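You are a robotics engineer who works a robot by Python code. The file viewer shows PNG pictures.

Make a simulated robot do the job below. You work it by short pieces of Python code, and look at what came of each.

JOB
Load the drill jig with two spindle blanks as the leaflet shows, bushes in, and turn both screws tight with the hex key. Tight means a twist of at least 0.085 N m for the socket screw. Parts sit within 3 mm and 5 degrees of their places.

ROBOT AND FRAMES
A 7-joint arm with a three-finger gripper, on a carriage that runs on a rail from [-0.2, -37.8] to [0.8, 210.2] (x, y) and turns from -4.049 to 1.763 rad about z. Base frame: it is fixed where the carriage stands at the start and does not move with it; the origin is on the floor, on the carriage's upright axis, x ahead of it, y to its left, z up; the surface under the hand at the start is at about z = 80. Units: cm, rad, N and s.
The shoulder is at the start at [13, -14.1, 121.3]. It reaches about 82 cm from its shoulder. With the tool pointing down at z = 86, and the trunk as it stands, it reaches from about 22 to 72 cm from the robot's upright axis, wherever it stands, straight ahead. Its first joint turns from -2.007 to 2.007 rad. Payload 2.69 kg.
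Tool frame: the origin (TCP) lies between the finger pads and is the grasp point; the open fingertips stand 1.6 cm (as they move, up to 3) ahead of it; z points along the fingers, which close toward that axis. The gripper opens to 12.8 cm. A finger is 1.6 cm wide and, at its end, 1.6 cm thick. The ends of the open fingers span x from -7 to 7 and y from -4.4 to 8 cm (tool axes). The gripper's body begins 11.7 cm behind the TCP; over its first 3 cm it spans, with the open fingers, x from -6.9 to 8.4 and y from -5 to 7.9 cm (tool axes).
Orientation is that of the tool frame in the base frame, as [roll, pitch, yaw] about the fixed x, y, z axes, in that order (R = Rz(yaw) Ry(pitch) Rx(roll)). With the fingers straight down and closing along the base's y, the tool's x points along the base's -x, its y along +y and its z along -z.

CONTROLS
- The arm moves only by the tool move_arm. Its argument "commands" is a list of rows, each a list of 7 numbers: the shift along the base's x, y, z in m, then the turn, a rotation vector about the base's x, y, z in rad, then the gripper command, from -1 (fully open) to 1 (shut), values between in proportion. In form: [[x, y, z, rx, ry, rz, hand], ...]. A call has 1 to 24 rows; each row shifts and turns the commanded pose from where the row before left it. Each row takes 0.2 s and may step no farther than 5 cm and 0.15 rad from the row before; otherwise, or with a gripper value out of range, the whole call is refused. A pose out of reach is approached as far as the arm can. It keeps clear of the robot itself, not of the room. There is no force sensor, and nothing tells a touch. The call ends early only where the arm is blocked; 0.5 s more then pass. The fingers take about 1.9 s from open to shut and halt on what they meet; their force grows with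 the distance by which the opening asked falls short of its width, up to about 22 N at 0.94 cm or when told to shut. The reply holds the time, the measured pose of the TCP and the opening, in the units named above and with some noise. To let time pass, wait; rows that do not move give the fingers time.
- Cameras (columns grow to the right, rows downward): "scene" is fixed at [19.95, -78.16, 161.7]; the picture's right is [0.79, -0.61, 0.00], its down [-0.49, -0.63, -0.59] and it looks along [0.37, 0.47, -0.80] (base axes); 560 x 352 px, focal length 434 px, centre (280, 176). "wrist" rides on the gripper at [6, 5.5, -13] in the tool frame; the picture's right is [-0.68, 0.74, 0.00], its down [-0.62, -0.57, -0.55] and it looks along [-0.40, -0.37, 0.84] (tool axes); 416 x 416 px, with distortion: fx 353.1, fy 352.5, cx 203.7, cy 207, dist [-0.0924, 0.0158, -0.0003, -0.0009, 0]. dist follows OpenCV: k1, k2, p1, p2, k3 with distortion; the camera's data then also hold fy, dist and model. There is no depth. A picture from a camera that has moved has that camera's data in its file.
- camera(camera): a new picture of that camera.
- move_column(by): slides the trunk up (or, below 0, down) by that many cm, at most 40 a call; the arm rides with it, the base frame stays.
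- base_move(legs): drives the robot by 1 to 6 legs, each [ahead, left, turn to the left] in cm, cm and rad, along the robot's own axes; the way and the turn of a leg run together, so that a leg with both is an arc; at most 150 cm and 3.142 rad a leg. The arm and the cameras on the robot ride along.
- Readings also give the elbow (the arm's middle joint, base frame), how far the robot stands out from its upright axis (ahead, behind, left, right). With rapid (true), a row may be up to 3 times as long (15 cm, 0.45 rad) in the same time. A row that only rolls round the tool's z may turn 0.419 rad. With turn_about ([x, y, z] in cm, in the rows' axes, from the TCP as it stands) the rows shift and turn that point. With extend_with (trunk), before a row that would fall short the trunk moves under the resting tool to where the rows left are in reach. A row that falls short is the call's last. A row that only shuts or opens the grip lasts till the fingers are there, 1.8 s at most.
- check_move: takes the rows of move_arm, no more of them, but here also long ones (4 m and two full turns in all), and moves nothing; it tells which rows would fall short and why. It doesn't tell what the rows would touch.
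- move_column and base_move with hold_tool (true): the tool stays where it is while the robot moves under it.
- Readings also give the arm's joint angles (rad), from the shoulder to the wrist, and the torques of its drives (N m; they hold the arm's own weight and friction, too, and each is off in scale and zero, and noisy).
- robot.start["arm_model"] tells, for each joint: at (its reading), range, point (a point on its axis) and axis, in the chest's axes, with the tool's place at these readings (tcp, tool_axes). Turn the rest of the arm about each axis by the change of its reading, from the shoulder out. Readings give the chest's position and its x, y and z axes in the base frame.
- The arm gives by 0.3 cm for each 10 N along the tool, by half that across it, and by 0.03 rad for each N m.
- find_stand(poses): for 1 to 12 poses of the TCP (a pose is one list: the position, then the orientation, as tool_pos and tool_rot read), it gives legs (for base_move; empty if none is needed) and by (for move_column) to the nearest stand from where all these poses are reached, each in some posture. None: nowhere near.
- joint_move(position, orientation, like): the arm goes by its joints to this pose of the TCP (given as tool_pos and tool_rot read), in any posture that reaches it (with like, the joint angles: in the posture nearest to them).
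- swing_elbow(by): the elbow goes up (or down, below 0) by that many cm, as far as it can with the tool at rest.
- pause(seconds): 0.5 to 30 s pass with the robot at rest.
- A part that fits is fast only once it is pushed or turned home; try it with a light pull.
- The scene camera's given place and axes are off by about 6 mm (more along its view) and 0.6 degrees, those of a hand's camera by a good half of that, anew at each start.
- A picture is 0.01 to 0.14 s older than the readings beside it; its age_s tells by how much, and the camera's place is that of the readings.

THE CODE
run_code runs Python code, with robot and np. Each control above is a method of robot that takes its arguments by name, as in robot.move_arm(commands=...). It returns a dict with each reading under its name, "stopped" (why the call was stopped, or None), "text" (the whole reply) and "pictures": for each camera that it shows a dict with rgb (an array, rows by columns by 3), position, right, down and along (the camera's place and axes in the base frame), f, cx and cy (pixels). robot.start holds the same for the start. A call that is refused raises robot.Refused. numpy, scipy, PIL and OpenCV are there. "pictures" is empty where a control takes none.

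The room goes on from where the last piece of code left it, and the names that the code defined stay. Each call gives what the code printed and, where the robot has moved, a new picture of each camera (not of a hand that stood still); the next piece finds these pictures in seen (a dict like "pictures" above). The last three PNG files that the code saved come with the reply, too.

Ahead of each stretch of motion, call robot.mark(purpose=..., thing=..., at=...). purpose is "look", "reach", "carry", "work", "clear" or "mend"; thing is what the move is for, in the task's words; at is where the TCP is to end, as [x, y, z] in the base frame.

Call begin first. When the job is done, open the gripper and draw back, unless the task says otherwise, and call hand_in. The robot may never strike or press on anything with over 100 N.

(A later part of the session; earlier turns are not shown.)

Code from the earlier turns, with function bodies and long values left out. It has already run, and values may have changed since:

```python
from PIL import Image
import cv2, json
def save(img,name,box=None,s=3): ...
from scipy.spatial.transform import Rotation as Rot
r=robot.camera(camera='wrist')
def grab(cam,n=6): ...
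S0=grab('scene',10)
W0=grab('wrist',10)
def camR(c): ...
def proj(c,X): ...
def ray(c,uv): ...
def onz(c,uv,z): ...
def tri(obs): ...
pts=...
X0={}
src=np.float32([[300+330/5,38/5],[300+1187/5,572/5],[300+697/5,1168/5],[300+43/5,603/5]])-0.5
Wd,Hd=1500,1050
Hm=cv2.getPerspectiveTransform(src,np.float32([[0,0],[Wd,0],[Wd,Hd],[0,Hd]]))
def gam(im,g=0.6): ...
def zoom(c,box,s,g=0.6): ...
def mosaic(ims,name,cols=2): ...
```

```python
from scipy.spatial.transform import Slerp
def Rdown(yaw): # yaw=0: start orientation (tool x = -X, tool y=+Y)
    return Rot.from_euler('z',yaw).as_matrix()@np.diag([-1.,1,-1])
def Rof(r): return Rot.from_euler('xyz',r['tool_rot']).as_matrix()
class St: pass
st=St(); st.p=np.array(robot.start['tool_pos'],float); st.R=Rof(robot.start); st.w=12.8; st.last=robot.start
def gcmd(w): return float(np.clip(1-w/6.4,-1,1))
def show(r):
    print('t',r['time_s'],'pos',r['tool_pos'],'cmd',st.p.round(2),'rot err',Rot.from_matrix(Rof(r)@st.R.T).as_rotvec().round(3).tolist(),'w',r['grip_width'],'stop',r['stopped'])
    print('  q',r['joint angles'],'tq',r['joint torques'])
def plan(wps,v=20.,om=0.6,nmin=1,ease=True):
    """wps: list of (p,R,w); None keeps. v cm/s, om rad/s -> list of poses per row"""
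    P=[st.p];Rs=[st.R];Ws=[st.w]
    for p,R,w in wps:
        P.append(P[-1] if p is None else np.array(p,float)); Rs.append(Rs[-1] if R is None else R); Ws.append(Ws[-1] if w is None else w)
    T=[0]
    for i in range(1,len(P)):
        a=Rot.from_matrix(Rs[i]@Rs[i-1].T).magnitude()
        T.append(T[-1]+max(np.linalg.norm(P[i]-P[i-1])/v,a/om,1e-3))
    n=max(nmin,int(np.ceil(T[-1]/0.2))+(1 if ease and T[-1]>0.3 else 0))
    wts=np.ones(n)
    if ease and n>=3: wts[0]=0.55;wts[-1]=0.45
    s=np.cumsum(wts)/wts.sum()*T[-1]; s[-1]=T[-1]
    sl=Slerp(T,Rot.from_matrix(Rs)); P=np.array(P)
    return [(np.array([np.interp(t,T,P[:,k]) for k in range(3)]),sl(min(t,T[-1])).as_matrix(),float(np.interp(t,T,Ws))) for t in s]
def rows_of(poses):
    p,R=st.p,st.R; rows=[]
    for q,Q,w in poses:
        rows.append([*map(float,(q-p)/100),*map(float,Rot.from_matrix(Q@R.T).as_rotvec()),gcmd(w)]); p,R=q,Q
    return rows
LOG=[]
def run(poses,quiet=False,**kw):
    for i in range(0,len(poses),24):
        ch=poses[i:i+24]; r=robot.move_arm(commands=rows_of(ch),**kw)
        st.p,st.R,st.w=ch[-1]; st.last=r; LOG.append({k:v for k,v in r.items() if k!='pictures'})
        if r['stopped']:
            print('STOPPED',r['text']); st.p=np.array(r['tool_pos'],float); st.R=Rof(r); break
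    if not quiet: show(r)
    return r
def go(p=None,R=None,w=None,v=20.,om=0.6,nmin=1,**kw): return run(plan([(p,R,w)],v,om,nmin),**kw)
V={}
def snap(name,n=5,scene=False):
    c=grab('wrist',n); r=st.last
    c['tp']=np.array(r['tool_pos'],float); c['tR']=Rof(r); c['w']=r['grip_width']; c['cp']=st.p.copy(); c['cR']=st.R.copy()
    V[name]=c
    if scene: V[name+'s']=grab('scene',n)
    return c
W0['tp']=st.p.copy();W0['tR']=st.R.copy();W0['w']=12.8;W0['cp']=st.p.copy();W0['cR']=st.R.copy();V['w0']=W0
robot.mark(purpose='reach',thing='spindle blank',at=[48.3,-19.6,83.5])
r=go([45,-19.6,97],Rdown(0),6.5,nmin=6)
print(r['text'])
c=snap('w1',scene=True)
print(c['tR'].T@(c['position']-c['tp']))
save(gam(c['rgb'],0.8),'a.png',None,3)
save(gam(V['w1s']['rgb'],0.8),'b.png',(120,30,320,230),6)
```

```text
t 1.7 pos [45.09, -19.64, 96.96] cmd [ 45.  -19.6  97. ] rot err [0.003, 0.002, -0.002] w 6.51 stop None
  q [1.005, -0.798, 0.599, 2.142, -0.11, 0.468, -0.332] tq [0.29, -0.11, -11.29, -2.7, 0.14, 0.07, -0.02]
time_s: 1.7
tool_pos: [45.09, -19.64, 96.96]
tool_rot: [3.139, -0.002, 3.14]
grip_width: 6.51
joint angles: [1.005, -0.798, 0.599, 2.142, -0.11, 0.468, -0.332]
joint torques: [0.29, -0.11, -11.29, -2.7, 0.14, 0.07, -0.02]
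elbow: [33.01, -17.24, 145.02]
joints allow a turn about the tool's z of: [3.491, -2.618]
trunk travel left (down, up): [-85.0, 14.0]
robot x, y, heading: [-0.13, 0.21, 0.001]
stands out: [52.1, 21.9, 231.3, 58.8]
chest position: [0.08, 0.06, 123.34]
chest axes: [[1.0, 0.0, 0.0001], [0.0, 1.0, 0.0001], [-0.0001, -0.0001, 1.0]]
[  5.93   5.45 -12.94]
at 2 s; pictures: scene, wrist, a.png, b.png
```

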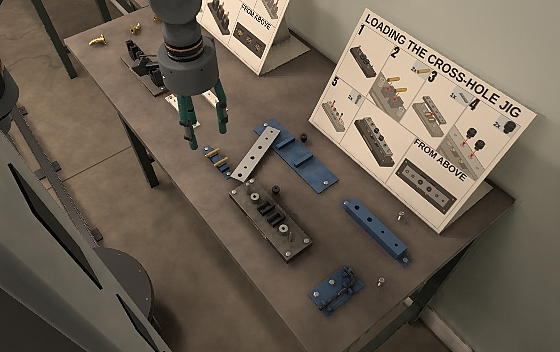

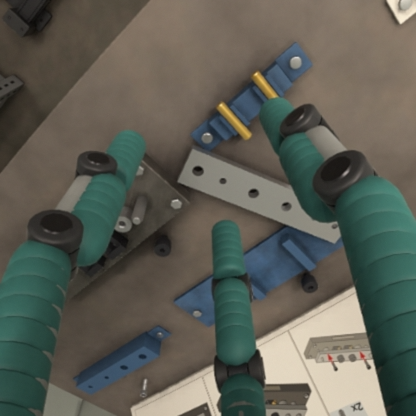

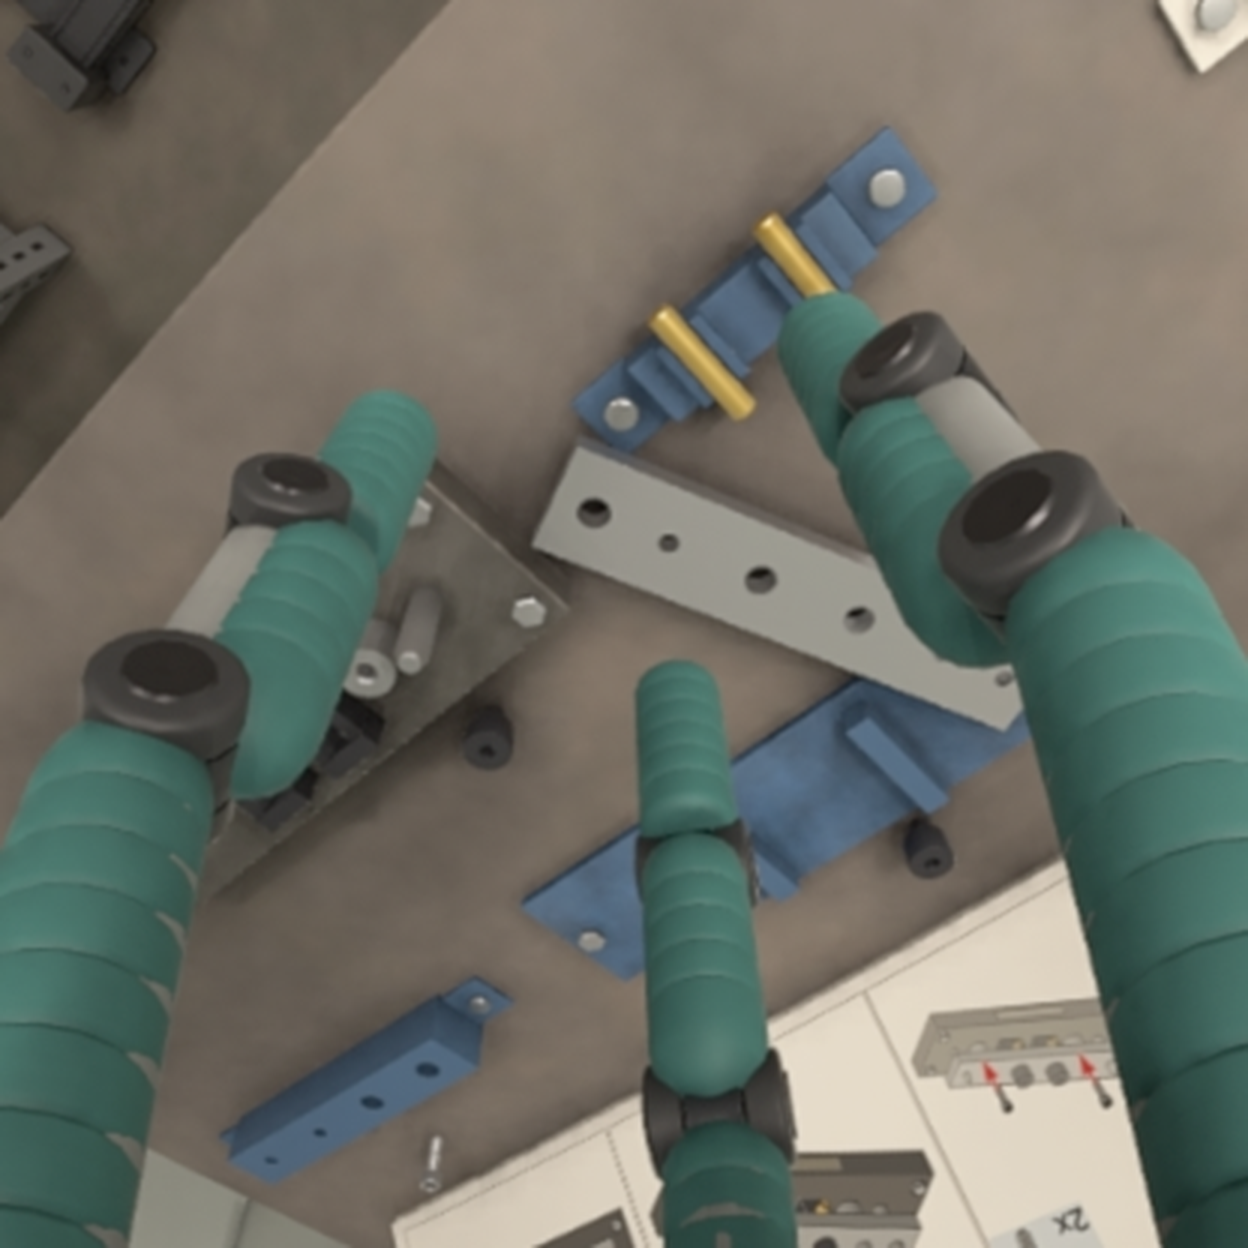

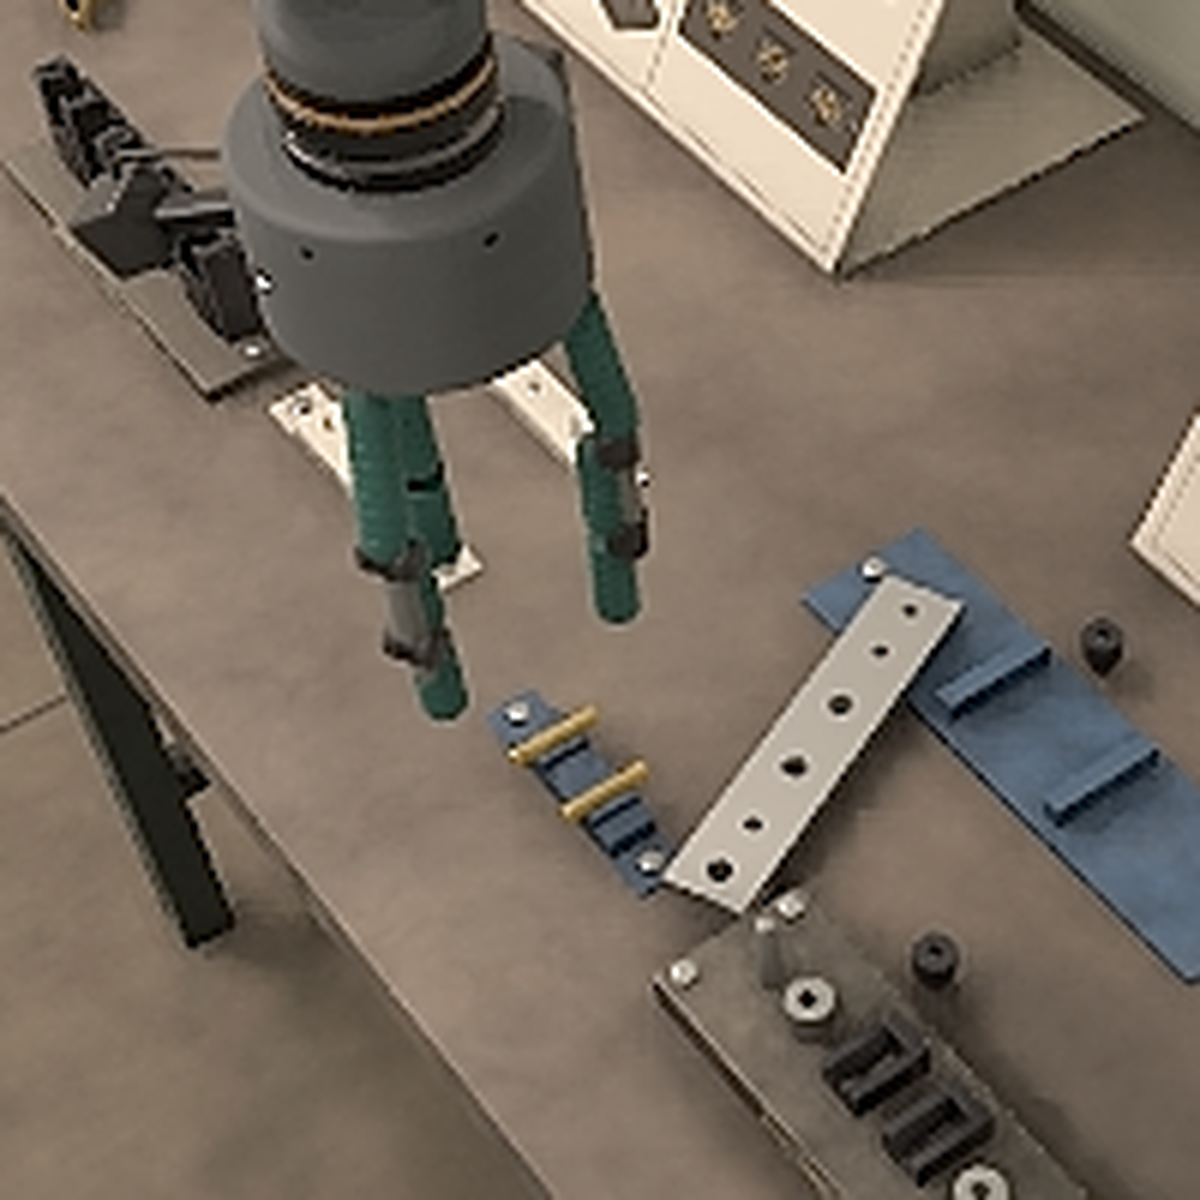

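```python
for k in ('w0','w1'):
    c=V[k]; print(k,c['position'],c['right'].round(4).tolist(),c['down'].round(4).tolist(),c['along'].round(4).tolist(), c['cR'].T@(c['position']-c['cp']))
from scipy.ndimage import map_coordinates, gaussian_filter
from scipy.optimize import least_squares, minimize
def samp(c,X,im=None):
    uv=proj(c,X.reshape(-1,3))-0.5
    im=c['f32'] if im is None else im
    if im.ndim==2: return map_coordinates(im,[uv[:,1],uv[:,0]],order=1,mode='nearest').reshape(X.shape[:-1])
    return np.stack([map_coordinates(im[...,k],[uv[:,1],uv[:,0]],order=3,mode='constant') for k in range(3)],-1).reshape(*X.shape[:-1],3)
def ortho(c,x0,x1,y0,y1,z,ppc=60,g=0.7,grid=1.0):
    # picture: up = +x, left = +y
    xs=x1-(np.arange(int((x1-x0)*ppc))+.5)/ppc; ys=y1-(np.arange(int((y1-y0)*ppc))+.5)/ppc
    Xg,Yg=np.meshgrid(xs,ys,indexing='ij'); im=gam(samp(c,np.stack([Xg,Yg,np.full_like(Xg,z)],-1)).clip(0,255),g).copy()
    if grid:
        for x in np.arange(np.ceil(x0),x1,grid):
            for y in np.arange(np.ceil(y0),y1,grid):
                cv2.drawMarker(im,(int((y1-y)*ppc),int((x1-x)*ppc)),(255,0,0),cv2.MARKER_CROSS,7,1)
            cv2.putText(im,'%g'%x,(2,int((x1-x)*ppc)+4),0,0.45,(255,255,0),1)
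        for y in np.arange(np.ceil(y0),y1,grid): cv2.putText(im,'%g'%y,(int((y1-y)*ppc)-14,12),0,0.45,(255,255,0),1)
    return im
def fitcirc(c,X,r,sgn,srch=0.35,fixr=False):
    """horizontal circle near X; sgn=+1 brighter inside. returns centre on that plane, radius, score"""
    g=c.setdefault('gray',c['f32'].mean(2)); th=np.linspace(0,2*np.pi,48,endpoint=False); U=np.stack([np.cos(th),np.sin(th),0*th],1)
    d=0.7*np.linalg.norm(X-c['position'])/c['f']
    def sc(p):
        C=np.array([p[0],p[1],X[2]]); rr=r if fixr else p[2]
        e=sgn*(samp(c,C+U*(rr-d),g)-samp(c,C+U*(rr+d),g))
        return -np.mean(np.sign(e)*np.sqrt(np.abs(e)+4)-2*np.sign(e))
    best=min(((sc([X[0]+a,X[1]+b,r]),X[0]+a,X[1]+b) for a in np.arange(-srch,srch+.01,0.05) for b in np.arange(-srch,srch+.01,0.05)))
    p0=np.array([best[1],best[2],r])
    o=minimize(sc,p0,method='Nelder-Mead',options=dict(initial_simplex=np.vstack([p0,p0+0.04*np.eye(3)]),xatol=1e-3,fatol=1e-4))
    return np.array([o.x[0],o.x[1],X[2]]),o.x[2],-o.fun
FE={'J1':(.45,1),'J2':(.45,1),'J3':(.45,1),'J4':(.45,1),'post1':(.85,1),'post2':(.85,1),'H1':(.45,-1),'H2':(.3,-1),'H3':(.45,-1),'H4':(.45,-1),'H5':(.3,-1),'H6':(.3,-1),
'R1':(.45,1),'R2':(.45,1),'PR1':(.45,1),'PR2':(.45,1),'K1':(.45,1),'K2':(.45,1),'B0':(.45,1),'BH1':(.45,-1),'BH2':(.45,-1),'BH3':(.3,-1),'BH4':(.3,-1)}
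V['s0']=S0
OBS={}
def detect(vn,names,XX,cam=None,srch=0.4,minsc=1.5):
    c=V[vn] if cam is None else cam
    im=cv2.resize(gam(c['rgb'],.8),None,fx=3,fy=3,interpolation=cv2.INTER_CUBIC); th=np.linspace(0,2*np.pi,40)
    out=[]
    for k in names:
        C,r,s=fitcirc(c,XX[k],*FE[k],srch=srch); uv=proj(c,C)[0]
        if s>minsc: OBS[(vn,k)]=uv
        out.append('%s d(%.2f,%.2f) r%.2f s%.1f'%(k,*(C-XX[k])[:2],r,s))
        cv2.polylines(im,[(proj(c,C+r*np.stack([np.cos(th),np.sin(th),0*th],1))*3*16-8).astype(np.int32)],True,(255,0,0),1,cv2.LINE_AA,4)
    print(vn,'; '.join(out)); return im
i0=detect('w0',FE,X0); i1=detect('w1',['J2','H1','H2','H3','H4','R1','R2','PR2','B0','BH1','BH2','BH3','BH4'],X0); i2=detect('s0',FE,X0)
Image.fromarray(i0).save('a.png');Image.fromarray(i1).save('b.png');Image.fromarray(i2[300:1000,550:1300]).save('c.png')
```

```text
w0 [ 31.63 -15.1  122.89] [0.6778, 0.7353, 0.0012] [0.6145, -0.5672, 0.5484] [0.4038, -0.371, -0.8362] [  5.98   5.24 -12.87]
w1 [ 39.19 -14.21 109.93] [0.6787, 0.7345, 0.0012] [0.6156, -0.5697, 0.5445] [0.4005, -0.3687, -0.8388] [  5.81   5.39 -12.93]
w0 J1 d(0.26,-0.03) r0.51 s4.4; J2 d(0.21,-0.02) r0.52 s5.0; J3 d(0.21,-0.08) r0.52 s4.3; J4 d(0.23,-0.11) r0.52 s4.2; post1 d(0.24,-0.05) r0.94 s4.9; post2 d(0.23,-0.05) r0.93 s4.1; H1 d(0.23,-0.03) r0.48 s6.0; H2 d(0.25,-0.00) r0.29 s5.7; H3 d(0.27,-0.01) r0.48 s5.8; H4 d(0.30,-0.01) r0.49 s5.1; H5 d(0.28,0.02) r0.29 s5.3; H6 d(0.31,0.02) r0.28 s5.2; R1 d(0.25,0.06) r0.47 s5.2; R2 d(0.26,0.02) r0.49 s4.8; PR1 d(0.33,0.07) r0.49 s4.9; PR2 d(0.30,-0.07) r0.49 s3.9; K1 d(0.17,-0.04) r0.53 s3.6; K2 d(0.19,-0.05) r0.50 s3.6; B0 d(0.02,0.17) r0.18 s4.6; BH1 d(0.24,-0.04) r0.49 s3.6; BH2 d(0.25,-0.07) r0.51 s3.5; BH3 d(0.22,-0.05) r0.26 s2.9; BH4 d(0.21,-0.10) r0.29 s2.5
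w1 J2 d(0.13,0.02) r0.52 s5.0; H1 d(0.13,0.07) r0.52 s5.5; H2 d(0.16,0.09) r0.32 s5.4; H3 d(0.21,0.11) r0.51 s5.4; H4 d(0.28,0.13) r0.50 s4.5; R1 d(0.15,0.23) r0.47 s5.5; R2 d(0.16,0.11) r0.50 s4.6; PR2 d(0.26,-0.02) r0.53 s3.7; B0 d(0.18,0.14) r0.10 s4.9; BH1 d(0.27,-0.10) r0.52 s3.3; BH2 d(0.31,-0.24) r0.51 s3.3; BH3 d(0.27,-0.25) r0.29 s3.1; BH4 d(0.29,-0.39) r0.31 s2.7
s0 J1 d(-0.17,-0.02) r0.48 s8.0; J2 d(-0.21,-0.02) r0.48 s8.2; J3 d(-0.19,-0.04) r0.50 s7.4; J4 d(-0.13,-0.06) r0.46 s7.7; post1 d(-0.15,-0.06) r0.92 s9.0; post2 d(-0.14,-0.02) r0.91 s8.9; H1 d(-0.25,-0.19) r0.50 s10.8; H2 d(-0.21,-0.09) r0.31 s9.8; H3 d(-0.19,-0.11) r0.46 s9.4; H4 d(-0.18,-0.13) r0.49 s9.7; H5 d(-0.17,-0.17) r0.25 s9.4; H6 d(-0.17,-0.03) r0.18 s8.9; R1 d(-0.46,-0.33) r0.18 s10.0; R2 d(-0.19,-0.08) r0.44 s8.0; PR1 d(-0.23,-0.18) r0.45 s8.1; PR2 d(-0.20,-0.05) r0.48 s7.8; K1 d(-0.13,-0.04) r0.49 s6.8; K2 d(-0.11,-0.06) r0.50 s6.8; B0 d(-0.15,-0.09) r0.50 s4.9; BH1 d(-0.20,-0.14) r0.49 s6.7; BH2 d(-0.18,-0.12) r0.52 s6.4; BH3 d(-0.17,-0.09) r0.27 s7.0; BH4 d(-0.16,-0.04) r0.27 s6.8
at 2 s; pictures: a.png, b.png, c.png
```

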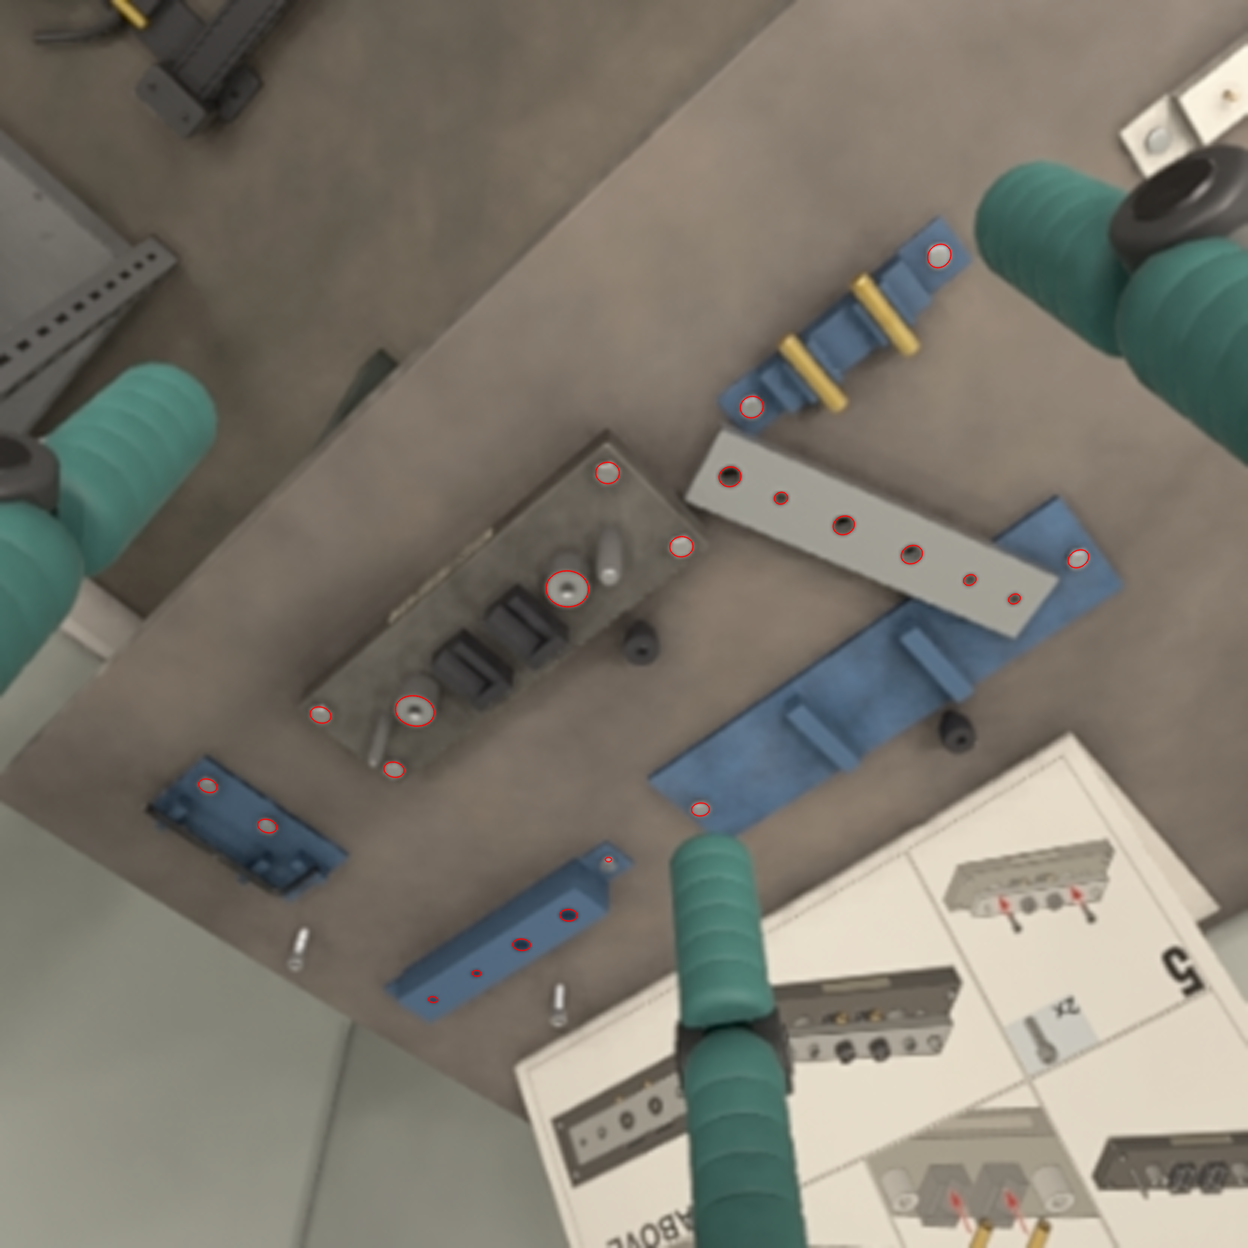

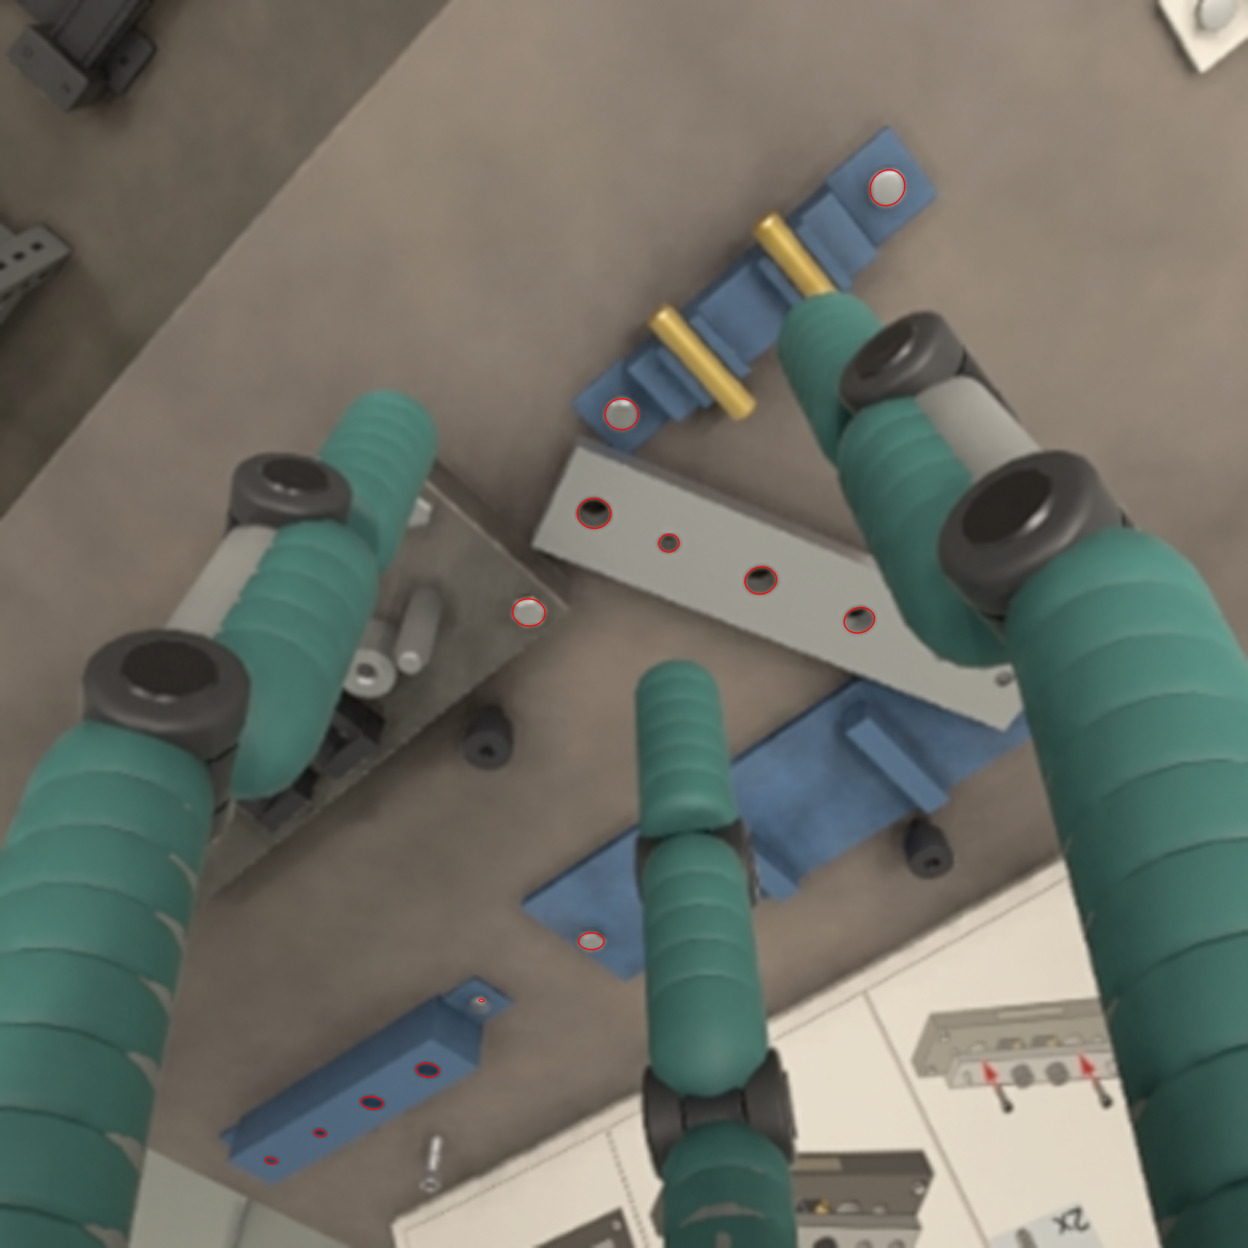

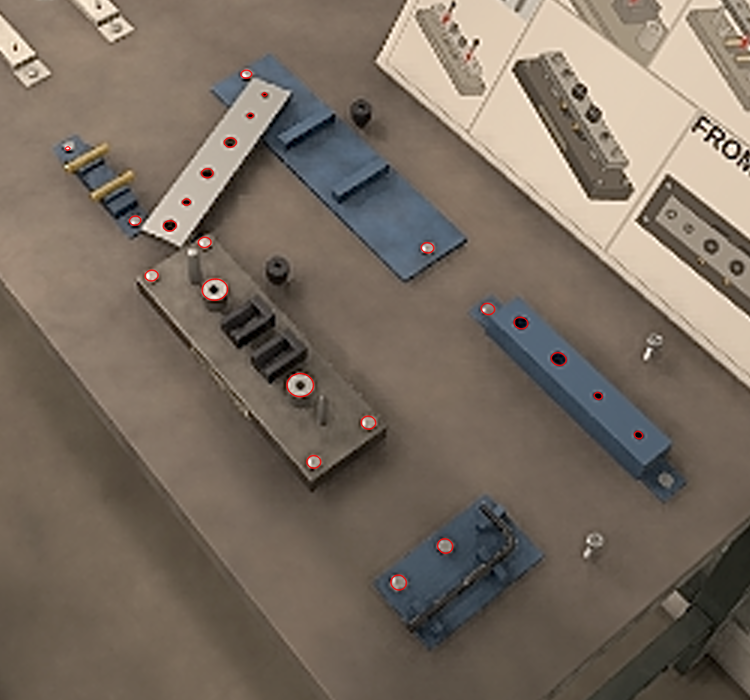

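```python
for k in [('w0','B0'),('w1','B0'),('s0','B0'),('s0','R1'),('s0','H6')]: OBS.pop(k,None)
def nominal():
    ws=[c for k,c in V.items() if 'tp' in c]
    Mt=np.mean([c['tR'].T@(c['position']-c['tp']) for c in ws],0)
    MR=Rot.from_matrix([c['tR'].T@camR(c).T for c in ws]).mean().as_matrix()
    return Mt,MR
Mt,MR=nominal(); print(Mt,MR)
def toolpose(c):
    R=camR(c).T@MR.T; return c['position']-R@Mt,R
def corr(c,d,e=None):
    c2=dict(c); Rc=camR(c).T
    p=c['position']+Rc@d[:3]; Rc=Rc@Rot.from_rotvec(d[3:6]).as_matrix()
    if e is not None: p=p+e[:3]; Rc=Rot.from_rotvec(e[3:]).as_matrix()@Rc
    c2['position']=p; c2['right'],c2['down'],c2['along']=Rc.T
    return c2
def toolcam(d):
    c={k:W0[k] for k in ('f','fy','cx','cy','dist')}; c['position']=Mt; c['right'],c['down'],c['along']=MR.T
    return corr(c,d)
def rays(c,uv):
    uv=np.asarray(uv,float); x,y=(uv[:,0]-c['cx'])/c['f'],(uv[:,1]-c['cy'])/c.get('fy',c['f'])
    if 'dist' in c:
        xd,yd=x,y;k1,k2,p1,p2,k3=c['dist']
        for i in range(8):
            r2=x*x+y*y; g=1+k1*r2+k2*r2**2
            x,y=(xd-2*p1*x*y-p2*(r2+2*x*x))/g,(yd-p1*(r2+2*y*y)-2*p2*x*y)/g
    d=np.stack([x,y,np.ones_like(x)],1)@camR(c); return d/np.linalg.norm(d,axis=1)[:,None]
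ANG=np.radians([90,210,330])
def fdist(c,uv,a,rad,h,rf,rc):
    D=rays(c,uv); o=c['position']; ctr=rad*np.array([np.cos(a),np.sin(a)])
    zs=np.linspace(h-3.5,h+0.3,191); t=(zs[None,:]-o[2])/D[:,2:3]
    xy=o[:2]+t[...,None]*D[:,None,:2]-ctr
    rr=np.linalg.norm(xy,axis=2)-(rf-rc); zz=zs[None,:]-(h-rc)+0*rr
    sd=np.hypot(np.maximum(rr,0),np.maximum(zz,0))+np.minimum(np.maximum(rr,zz),0)-rc
    return sd.min(1),zs[sd.argmin(1)]
def green(c):
    f=c['f32']; return (f[...,1]-f[...,0])/(f[...,1]+f[...,0]+10)
def fedges(c,h,d=np.zeros(6),tol=0.45,L=1.9):
    f=c['f32']; g=green(c); G=cv2.resize(f[...,1]-f[...,0],None,fx=4,fy=4,interpolation=cv2.INTER_CUBIC)
    blue=cv2.resize(f[...,2]-f[...,1],None,fx=4,fy=4,interpolation=cv2.INTER_CUBIC)
    mx=cv2.dilate(G,np.ones((15,15)));mn=cv2.erode(G,np.ones((15,15)))
    m=((G>(mx+mn)/2)&(mx-mn>25)|(mn>12))&(blue<8)
    cs,_=cv2.findContours(m.astype(np.uint8),cv2.RETR_LIST,cv2.CHAIN_APPROX_NONE)
    E=np.vstack([k[:,0] for k in cs if len(k)>100])[::6]
    ok=(mn[E[:,1],E[:,0]]<3)&(cv2.dilate(blue,np.ones((21,21)))[E[:,1],E[:,0]]<6)
    E=(E[ok]+0.5)/4; tc=toolcam(d); out=[]
    for a in ANG:
        sd,z=fdist(tc,E,a,c['w']/2+0.8,h,0.8,0.6); out.append(E[(abs(sd)<tol)&(z>h-L)])
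    return out
FED={'w0':fedges(V['w0'],1.6),'w1':fedges(V['w1'],2.9)}
def fres(d,fp,hs):
    tc=toolcam(d); R=[]
    for (k,E),h in zip(FED.items(),hs):
        for a,e in zip(ANG,E):
            if len(e): R.append(fdist(tc,e,a+fp[3],V[k]['w']/2+fp[2],h,fp[0],fp[1])[0])
    return np.concatenate(R)
def ff(x): return np.r_[fres(x[:6],x[6:10],x[10:])/0.03/3,x[:3]/0.3,x[3:6]/0.006,(x[6]-.8)/.05,(x[8]-.8)/.05,x[9]/0.005,(x[10]-1.6)/0.05]
o=least_squares(ff,np.r_[np.zeros(6),.8,.6,.8,0,1.6,2.9],loss='soft_l1',diff_step=None,x_scale='jac')
print(o.x.round(4).tolist(),np.median(abs(fres(o.x[:6],o.x[6:10],o.x[10:]))))
ims=[]
for k,h in zip(FED,o.x[10:]):
    im=cv2.resize(gam(V[k]['rgb'],.8),None,fx=3,fy=3,interpolation=cv2.INTER_CUBIC)
    for a,e in zip(ANG,FED[k]):
        sd,_=fdist(toolcam(o.x[:6]),e,a+o.x[9],V[k]['w']/2+o.x[8],h,o.x[6],o.x[7])
        for u,s in zip(e,sd): cv2.circle(im,(int(u[0]*3),int(u[1]*3)),1,(255,0,0) if s>0.03 else (0,0,255) if s<-0.03 else (255,255,0),-1)
    ims.append(im[100:1100])
Image.fromarray(ims[0]).save('a.png');Image.fromarray(ims[1]).save('b.png')
```

```text
[  5.96   5.35 -12.91] [[-0.68 -0.61 -0.4 ]
 [ 0.74 -0.57 -0.37]
 [-0.   -0.55  0.84]]
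[-0.1647, 0.1084, 0.1497, 0.0034, -0.0049, -0.0011, 0.7583, 0.1515, 0.7684, -0.0005, 1.5983, 2.8651] 0.012566678193739078
at 2 s; pictures: a.png, b.png
```

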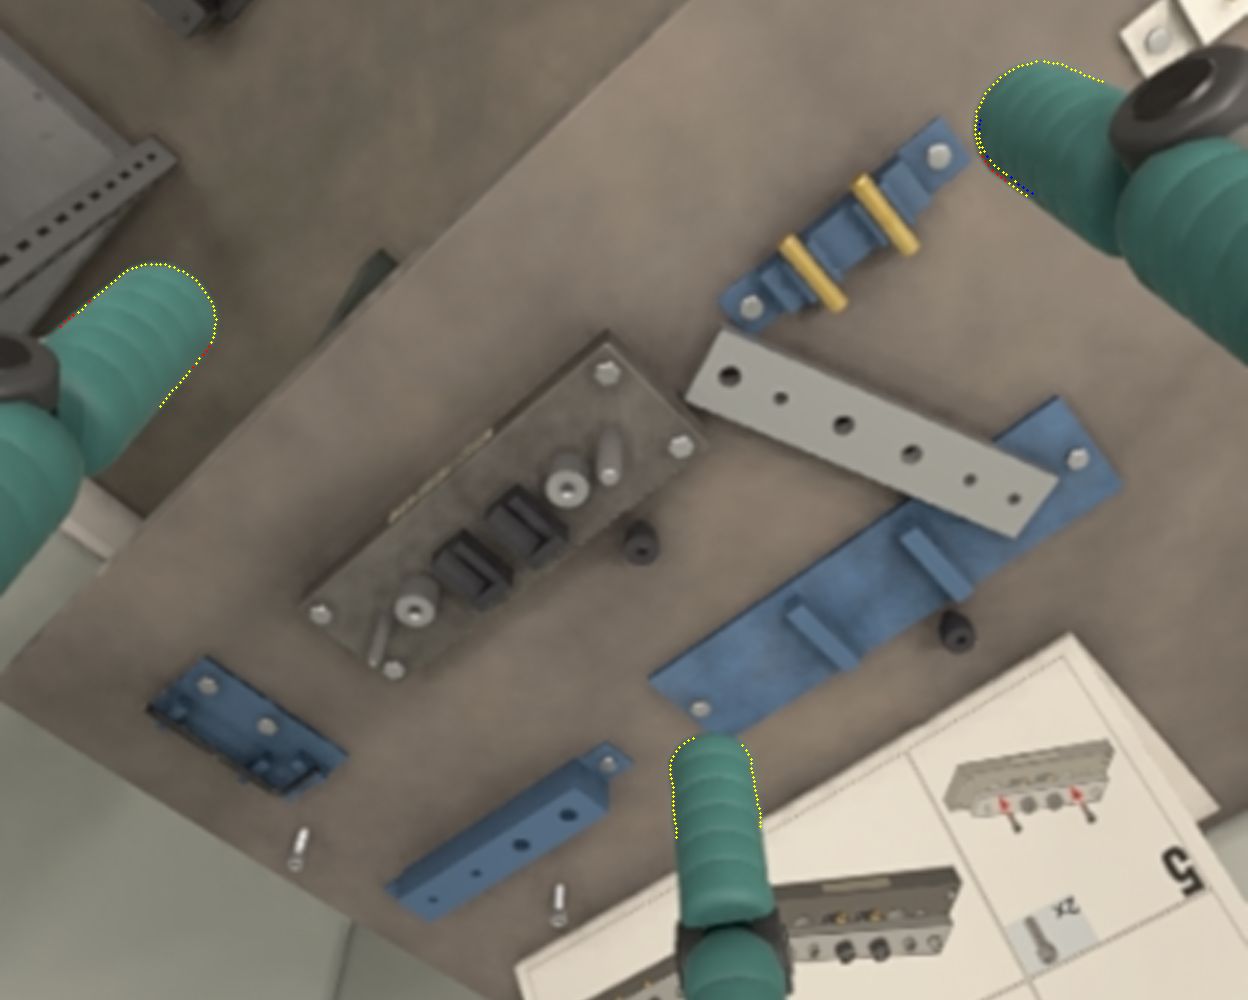

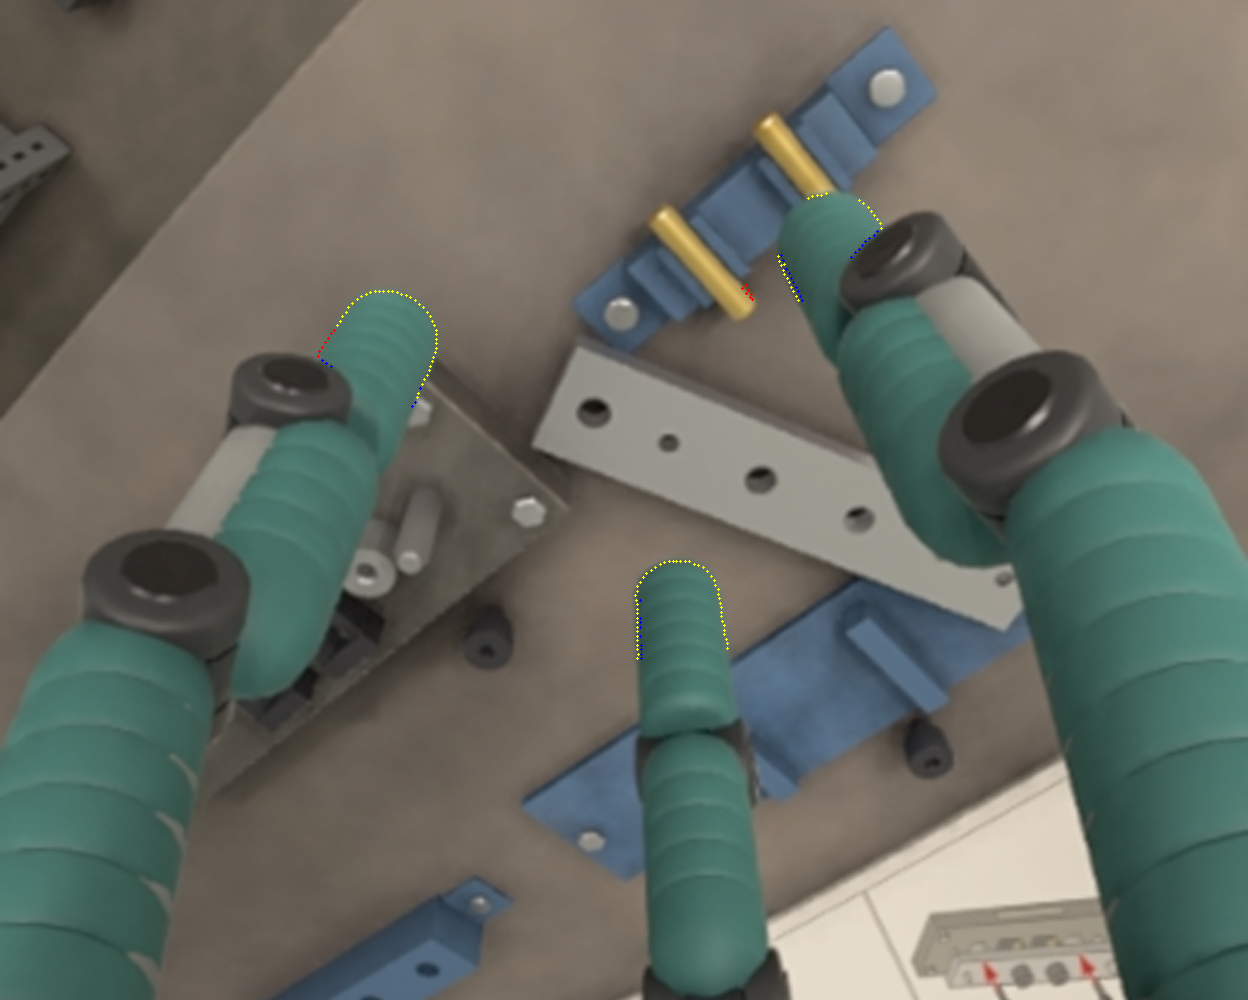

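```python
CAL={'dw':o.x[:6].copy(),'ds':np.zeros(6),'fp':o.x[6:10].copy(),'hs':dict(zip(FED,o.x[10:])),'e':{}}
XX={k:v.copy() for k,v in X0.items()}
SAMEZ=[('J1','J2','J3','J4'),('post1','post2'),('R1','R2'),('PR1','PR2'),('K1','K2'),('BH1','BH2','BH3','BH4')]
def BA(sp=0.03,sr=0.0007,verbose=True):
    names=sorted({k for _,k in OBS}); views=sorted({v for v,_ in OBS if 'tp' in V[v]})
    byv={}
    for (v,k),uv in OBS.items(): byv.setdefault(v,[]).append((names.index(k),uv))
    byv={v:(np.array([a for a,_ in l]),np.array([b for _,b in l])) for v,l in byv.items()}
    nf=len(FED); i0=16+nf; i1=i0+3*len(names)
    x0=np.r_[CAL['dw'],CAL['ds'],CAL['fp'],[CAL['hs'].get(k,2.8) for k in FED],np.ravel([XX[k] for k in names]),np.ravel([CAL['e'].get(v,np.zeros(6)) for v in views])]
    cache={}
    def f(x,parts=False):
        P=x[i0:i1].reshape(-1,3); E=x[i1:].reshape(-1,6); R=[];D={}
        for v,(idx,uv) in byv.items():
            c=corr(V[v],x[:6],E[views.index(v)]) if v in views else corr(V[v],x[6:12])
            D[v]=proj(c,P[idx])-uv; R.append(D[v].ravel()/0.25)
        if parts: return D
        key=x[:i0].tobytes()
        if key not in cache: cache[key]=fres(x[:6],x[12:16],x[16:i0])/0.03/3
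        R+=[cache[key],x[:3]/0.3,x[3:6]/0.006,x[6:9]/0.6,x[9:12]/0.01,[(x[12]-.8)/.05,(x[14]-.8)/.05,x[15]/.005,(x[16]-1.6)/.05],(E/np.r_[[sp]*3,[sr]*3]).ravel()]
        for g in SAMEZ:
            z=np.array([P[names.index(k),2] for k in g if k in names]); R.append((z-z.mean())/0.01)
        R.append((P-np.array([XX[k] for k in names])).ravel()/5)
        return np.concatenate(R)
    o=least_squares(f,x0,loss='soft_l1',x_scale='jac',max_nfev=25); x=o.x
    CAL.update(dw=x[:6],ds=x[6:12],fp=x[12:16],hs=dict(zip(FED,x[16:i0])),e=dict(zip(views,x[i1:].reshape(-1,6))))
    for k,p in zip(names,x[i0:i1].reshape(-1,3)): XX[k]=p
    if verbose:
        print('dw',x[:6].round(4).tolist(),'ds',x[6:12].round(4).tolist(),'fp',x[12:16].round(3).tolist(),{k:(V[k]['w'],round(h,2)) for k,h in CAL['hs'].items()})
        for v,D in f(x,True).items(): print(v,len(D),'rms %.2f'%np.sqrt((D**2).mean()),CAL['e'][v].round(4).tolist() if v in views else '')
        print('; '.join('%s %s'%(k,XX[k]) for k in names))
def C(v):
    c=V[v] if isinstance(v,str) else v
    if 'dist' in c: return corr(c,CAL['dw'],CAL['e'].get(v) if isinstance(v,str) else None)
    return corr(c,CAL['ds'])
BA()
for k,(a,b) in pts.items():
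    if k not in FE:
        XX[k],e=tri([(C('s0'),np.array([190+a[0]/5,105+a[1]/5])),(C('w0'),np.array(b)/3)]); print(k,XX[k],e)
mosaic([ortho(C(v),44,53,-24,-11,81.2,50) for v in ('w0','w1','s0')],'a.png')
```

```text
dw [-0.303, 0.116, 0.2338, 0.0071, 0.0032, -0.0014] ds [-0.2653, -0.1098, 1.1523, 0.0025, -0.0001, 0.0025] fp [0.758, -60.155, 0.769, -0.003] {'w0': (12.8, np.float64(1.6)), 'w1': (6.51, np.float64(2.87))}
w0 22 rms 0.06 [-0.0031, 0.025, 0.0108, 0.0001, -0.0001, 0.0003]
w1 12 rms 0.05 [0.0032, -0.0283, -0.01, 0.0, 0.0001, -0.0002]
s0 20 rms 0.06 
BH1 [ 63.91 -48.1   82.18]; BH2 [ 63.91 -51.87  82.17]; BH3 [ 63.92 -55.65  82.18]; BH4 [ 63.87 -59.43  82.18]; H1 [ 49.56 -24.75  81.01]; H2 [ 51.83 -23.73  81.09]; H3 [ 54.75 -22.45  81.18]; H4 [ 58.07 -21.02  81.19]; H5 [ 61.   -19.77  81.23]; H6 [ 63.56 -18.77  80.94]; J1 [ 45.55 -28.26  81.9 ]; J2 [ 50.37 -28.27  81.9 ]; J3 [ 50.31 -47.37  81.9 ]; J4 [ 45.55 -47.38  81.9 ]; K1 [ 48.95 -56.82  80.48]; K2 [ 44.96 -56.83  80.48]; PR1 [ 63.91 -15.38  80.65]; PR2 [ 63.87 -38.3   80.65]; R1 [ 48.   -12.58  80.25]; R2 [ 47.99 -22.18  80.25]; post1 [ 47.99 -32.89  83.22]; post2 [ 47.98 -42.84  83.22]
pin1 [ 47.97 -30.38  84.96] [array([-0.1,  0.1]), array([0.1, 0.1])]
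pin2 [ 47.93 -45.24  84.99] [array([ 0.2, -0.2]), array([-0.3, -0.3])]
C1 [ 47.7  -23.54  80.82] [array([ 0., -0.]), array([-0., -0.])]
C2 [ 49.06 -26.86  80.98] [array([-0.1,  0.1]), array([0.1, 0.1])]
C3 [ 65.29 -19.76  81.27] [array([-0. ,  0.1]), array([0.1, 0.1])]
C4 [ 63.79 -16.67  81.28] [array([-0.,  0.]), array([0., 0.])]
bush1 [ 53.31 -33.26  81.84] [array([-0.,  0.]), array([0., 0.])]
bush2 [ 68.2  -25.13  81.86] [array([-0. ,  0.1]), array([0.1, 0.1])]
scr1 [ 70.33 -55.    82.12] [array([-0.,  0.]), array([0., 0.])]
scr2 [ 56.13 -62.89  82.26] [array([ 0.1, -0.2]), array([-0.1, -0.2])]
scr1t [ 70.2  -55.06  79.77] [array([-0. ,  0.1]), array([0. , 0.1])]
scr2t [ 56.03 -62.9   79.75] [array([ 0. , -0.1]), array([-0.1, -0.1])]
bl1a [ 46.23 -15.55  81.7 ] [array([ 0.2, -0.2]), array([-0.4, -0.4])]
bl1b [ 49.89 -15.65  81.58] [array([-0.1,  0.1]), array([0.1, 0.1])]
bl2a [ 46.31 -19.13  81.58] [array([ 0., -0.]), array([-0., -0.])]
bl2b [ 49.84 -19.24  81.69] [array([-0.1,  0.1]), array([0.2, 0.2])]
keyL [ 43.52 -59.67  81.28] [array([ 0.2, -0.2]), array([-0.3, -0.3])]
keyS [ 52.49 -56.54  81.23] [array([ 0.1, -0.1]), array([-0.1, -0.1])]
leafBL [ 73.56 -20.82  80.31] [array([-0.2,  0.5]), array([0.7, 0.6])]
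at 2 s; pictures: a.png
```

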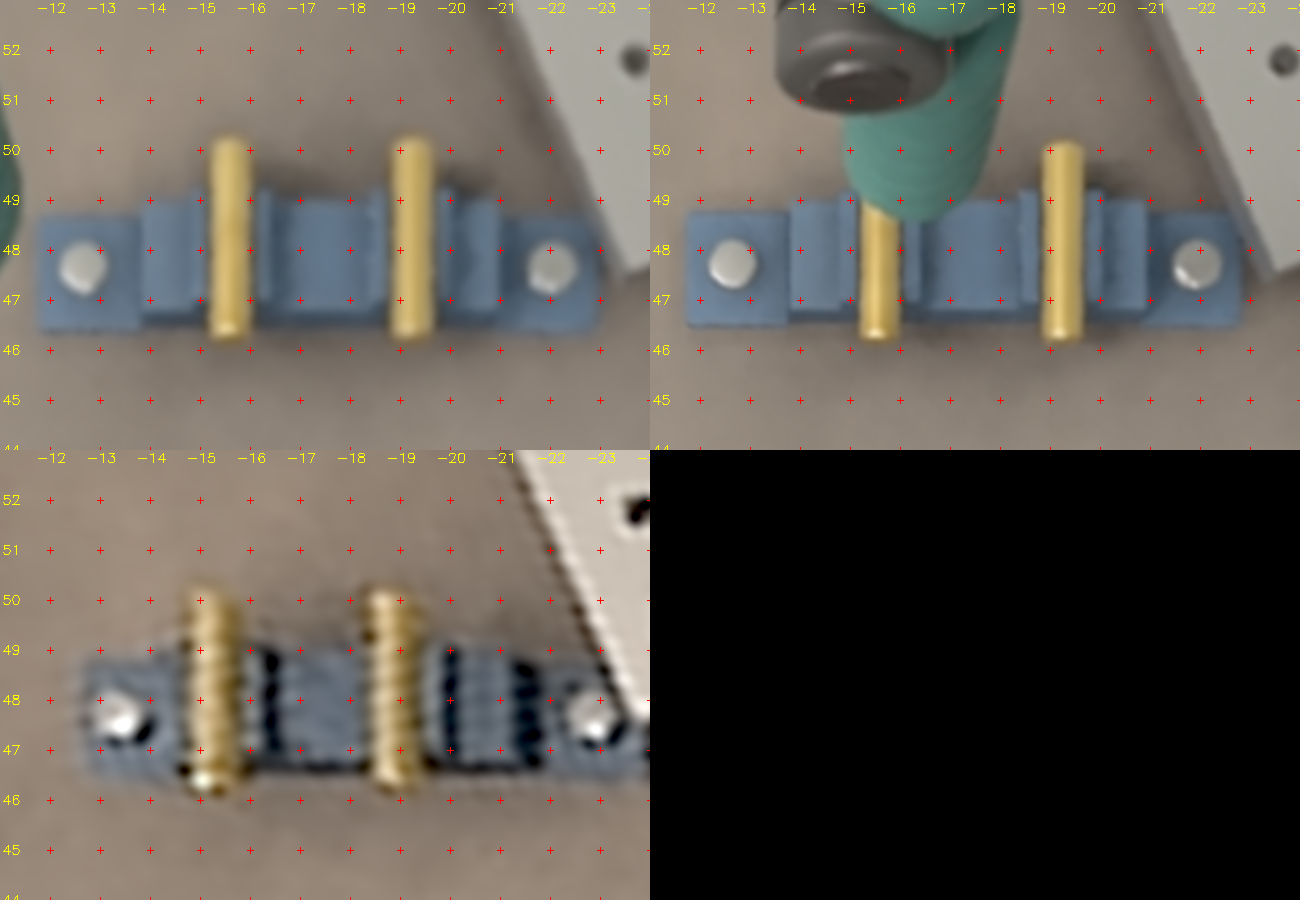

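```python
CAL['fp'][1]=0.1
_fres=fres
def fres(d,fp,hs): return _fres(d,[fp[0],float(np.clip(fp[1],0.02,0.5)),fp[2],fp[3]],hs)
r=go([48.0,-19.6,88],Rdown(0),3.0,nmin=4)
c=snap('w2',scene=True)
print(toolpose(c)[0],Rot.from_matrix(toolpose(c)[1]@st.R.T).as_rotvec().round(4).tolist())
save(gam(c['rgb'],0.8),'a.png',None,3)
save(gam(V['w2s']['rgb'],0.8),'b.png',(180,100,280,200),10)
```

```text
t 3.0 pos [47.84, -19.79, 87.9] cmd [ 48.  -19.6  88. ] rot err [0.001, 0.004, -0.002] w 3.06 stop None
  q [0.962, -0.756, 0.923, 1.988, -0.063, 0.271, -0.276] tq [0.86, -0.51, -12.97, -1.22, 0.09, -0.04, 0.05]
[ 47.89 -19.66  87.96] [0.0024, 0.0047, 0.0014]
at 3 s; pictures: scene, wrist, a.png, b.png
```

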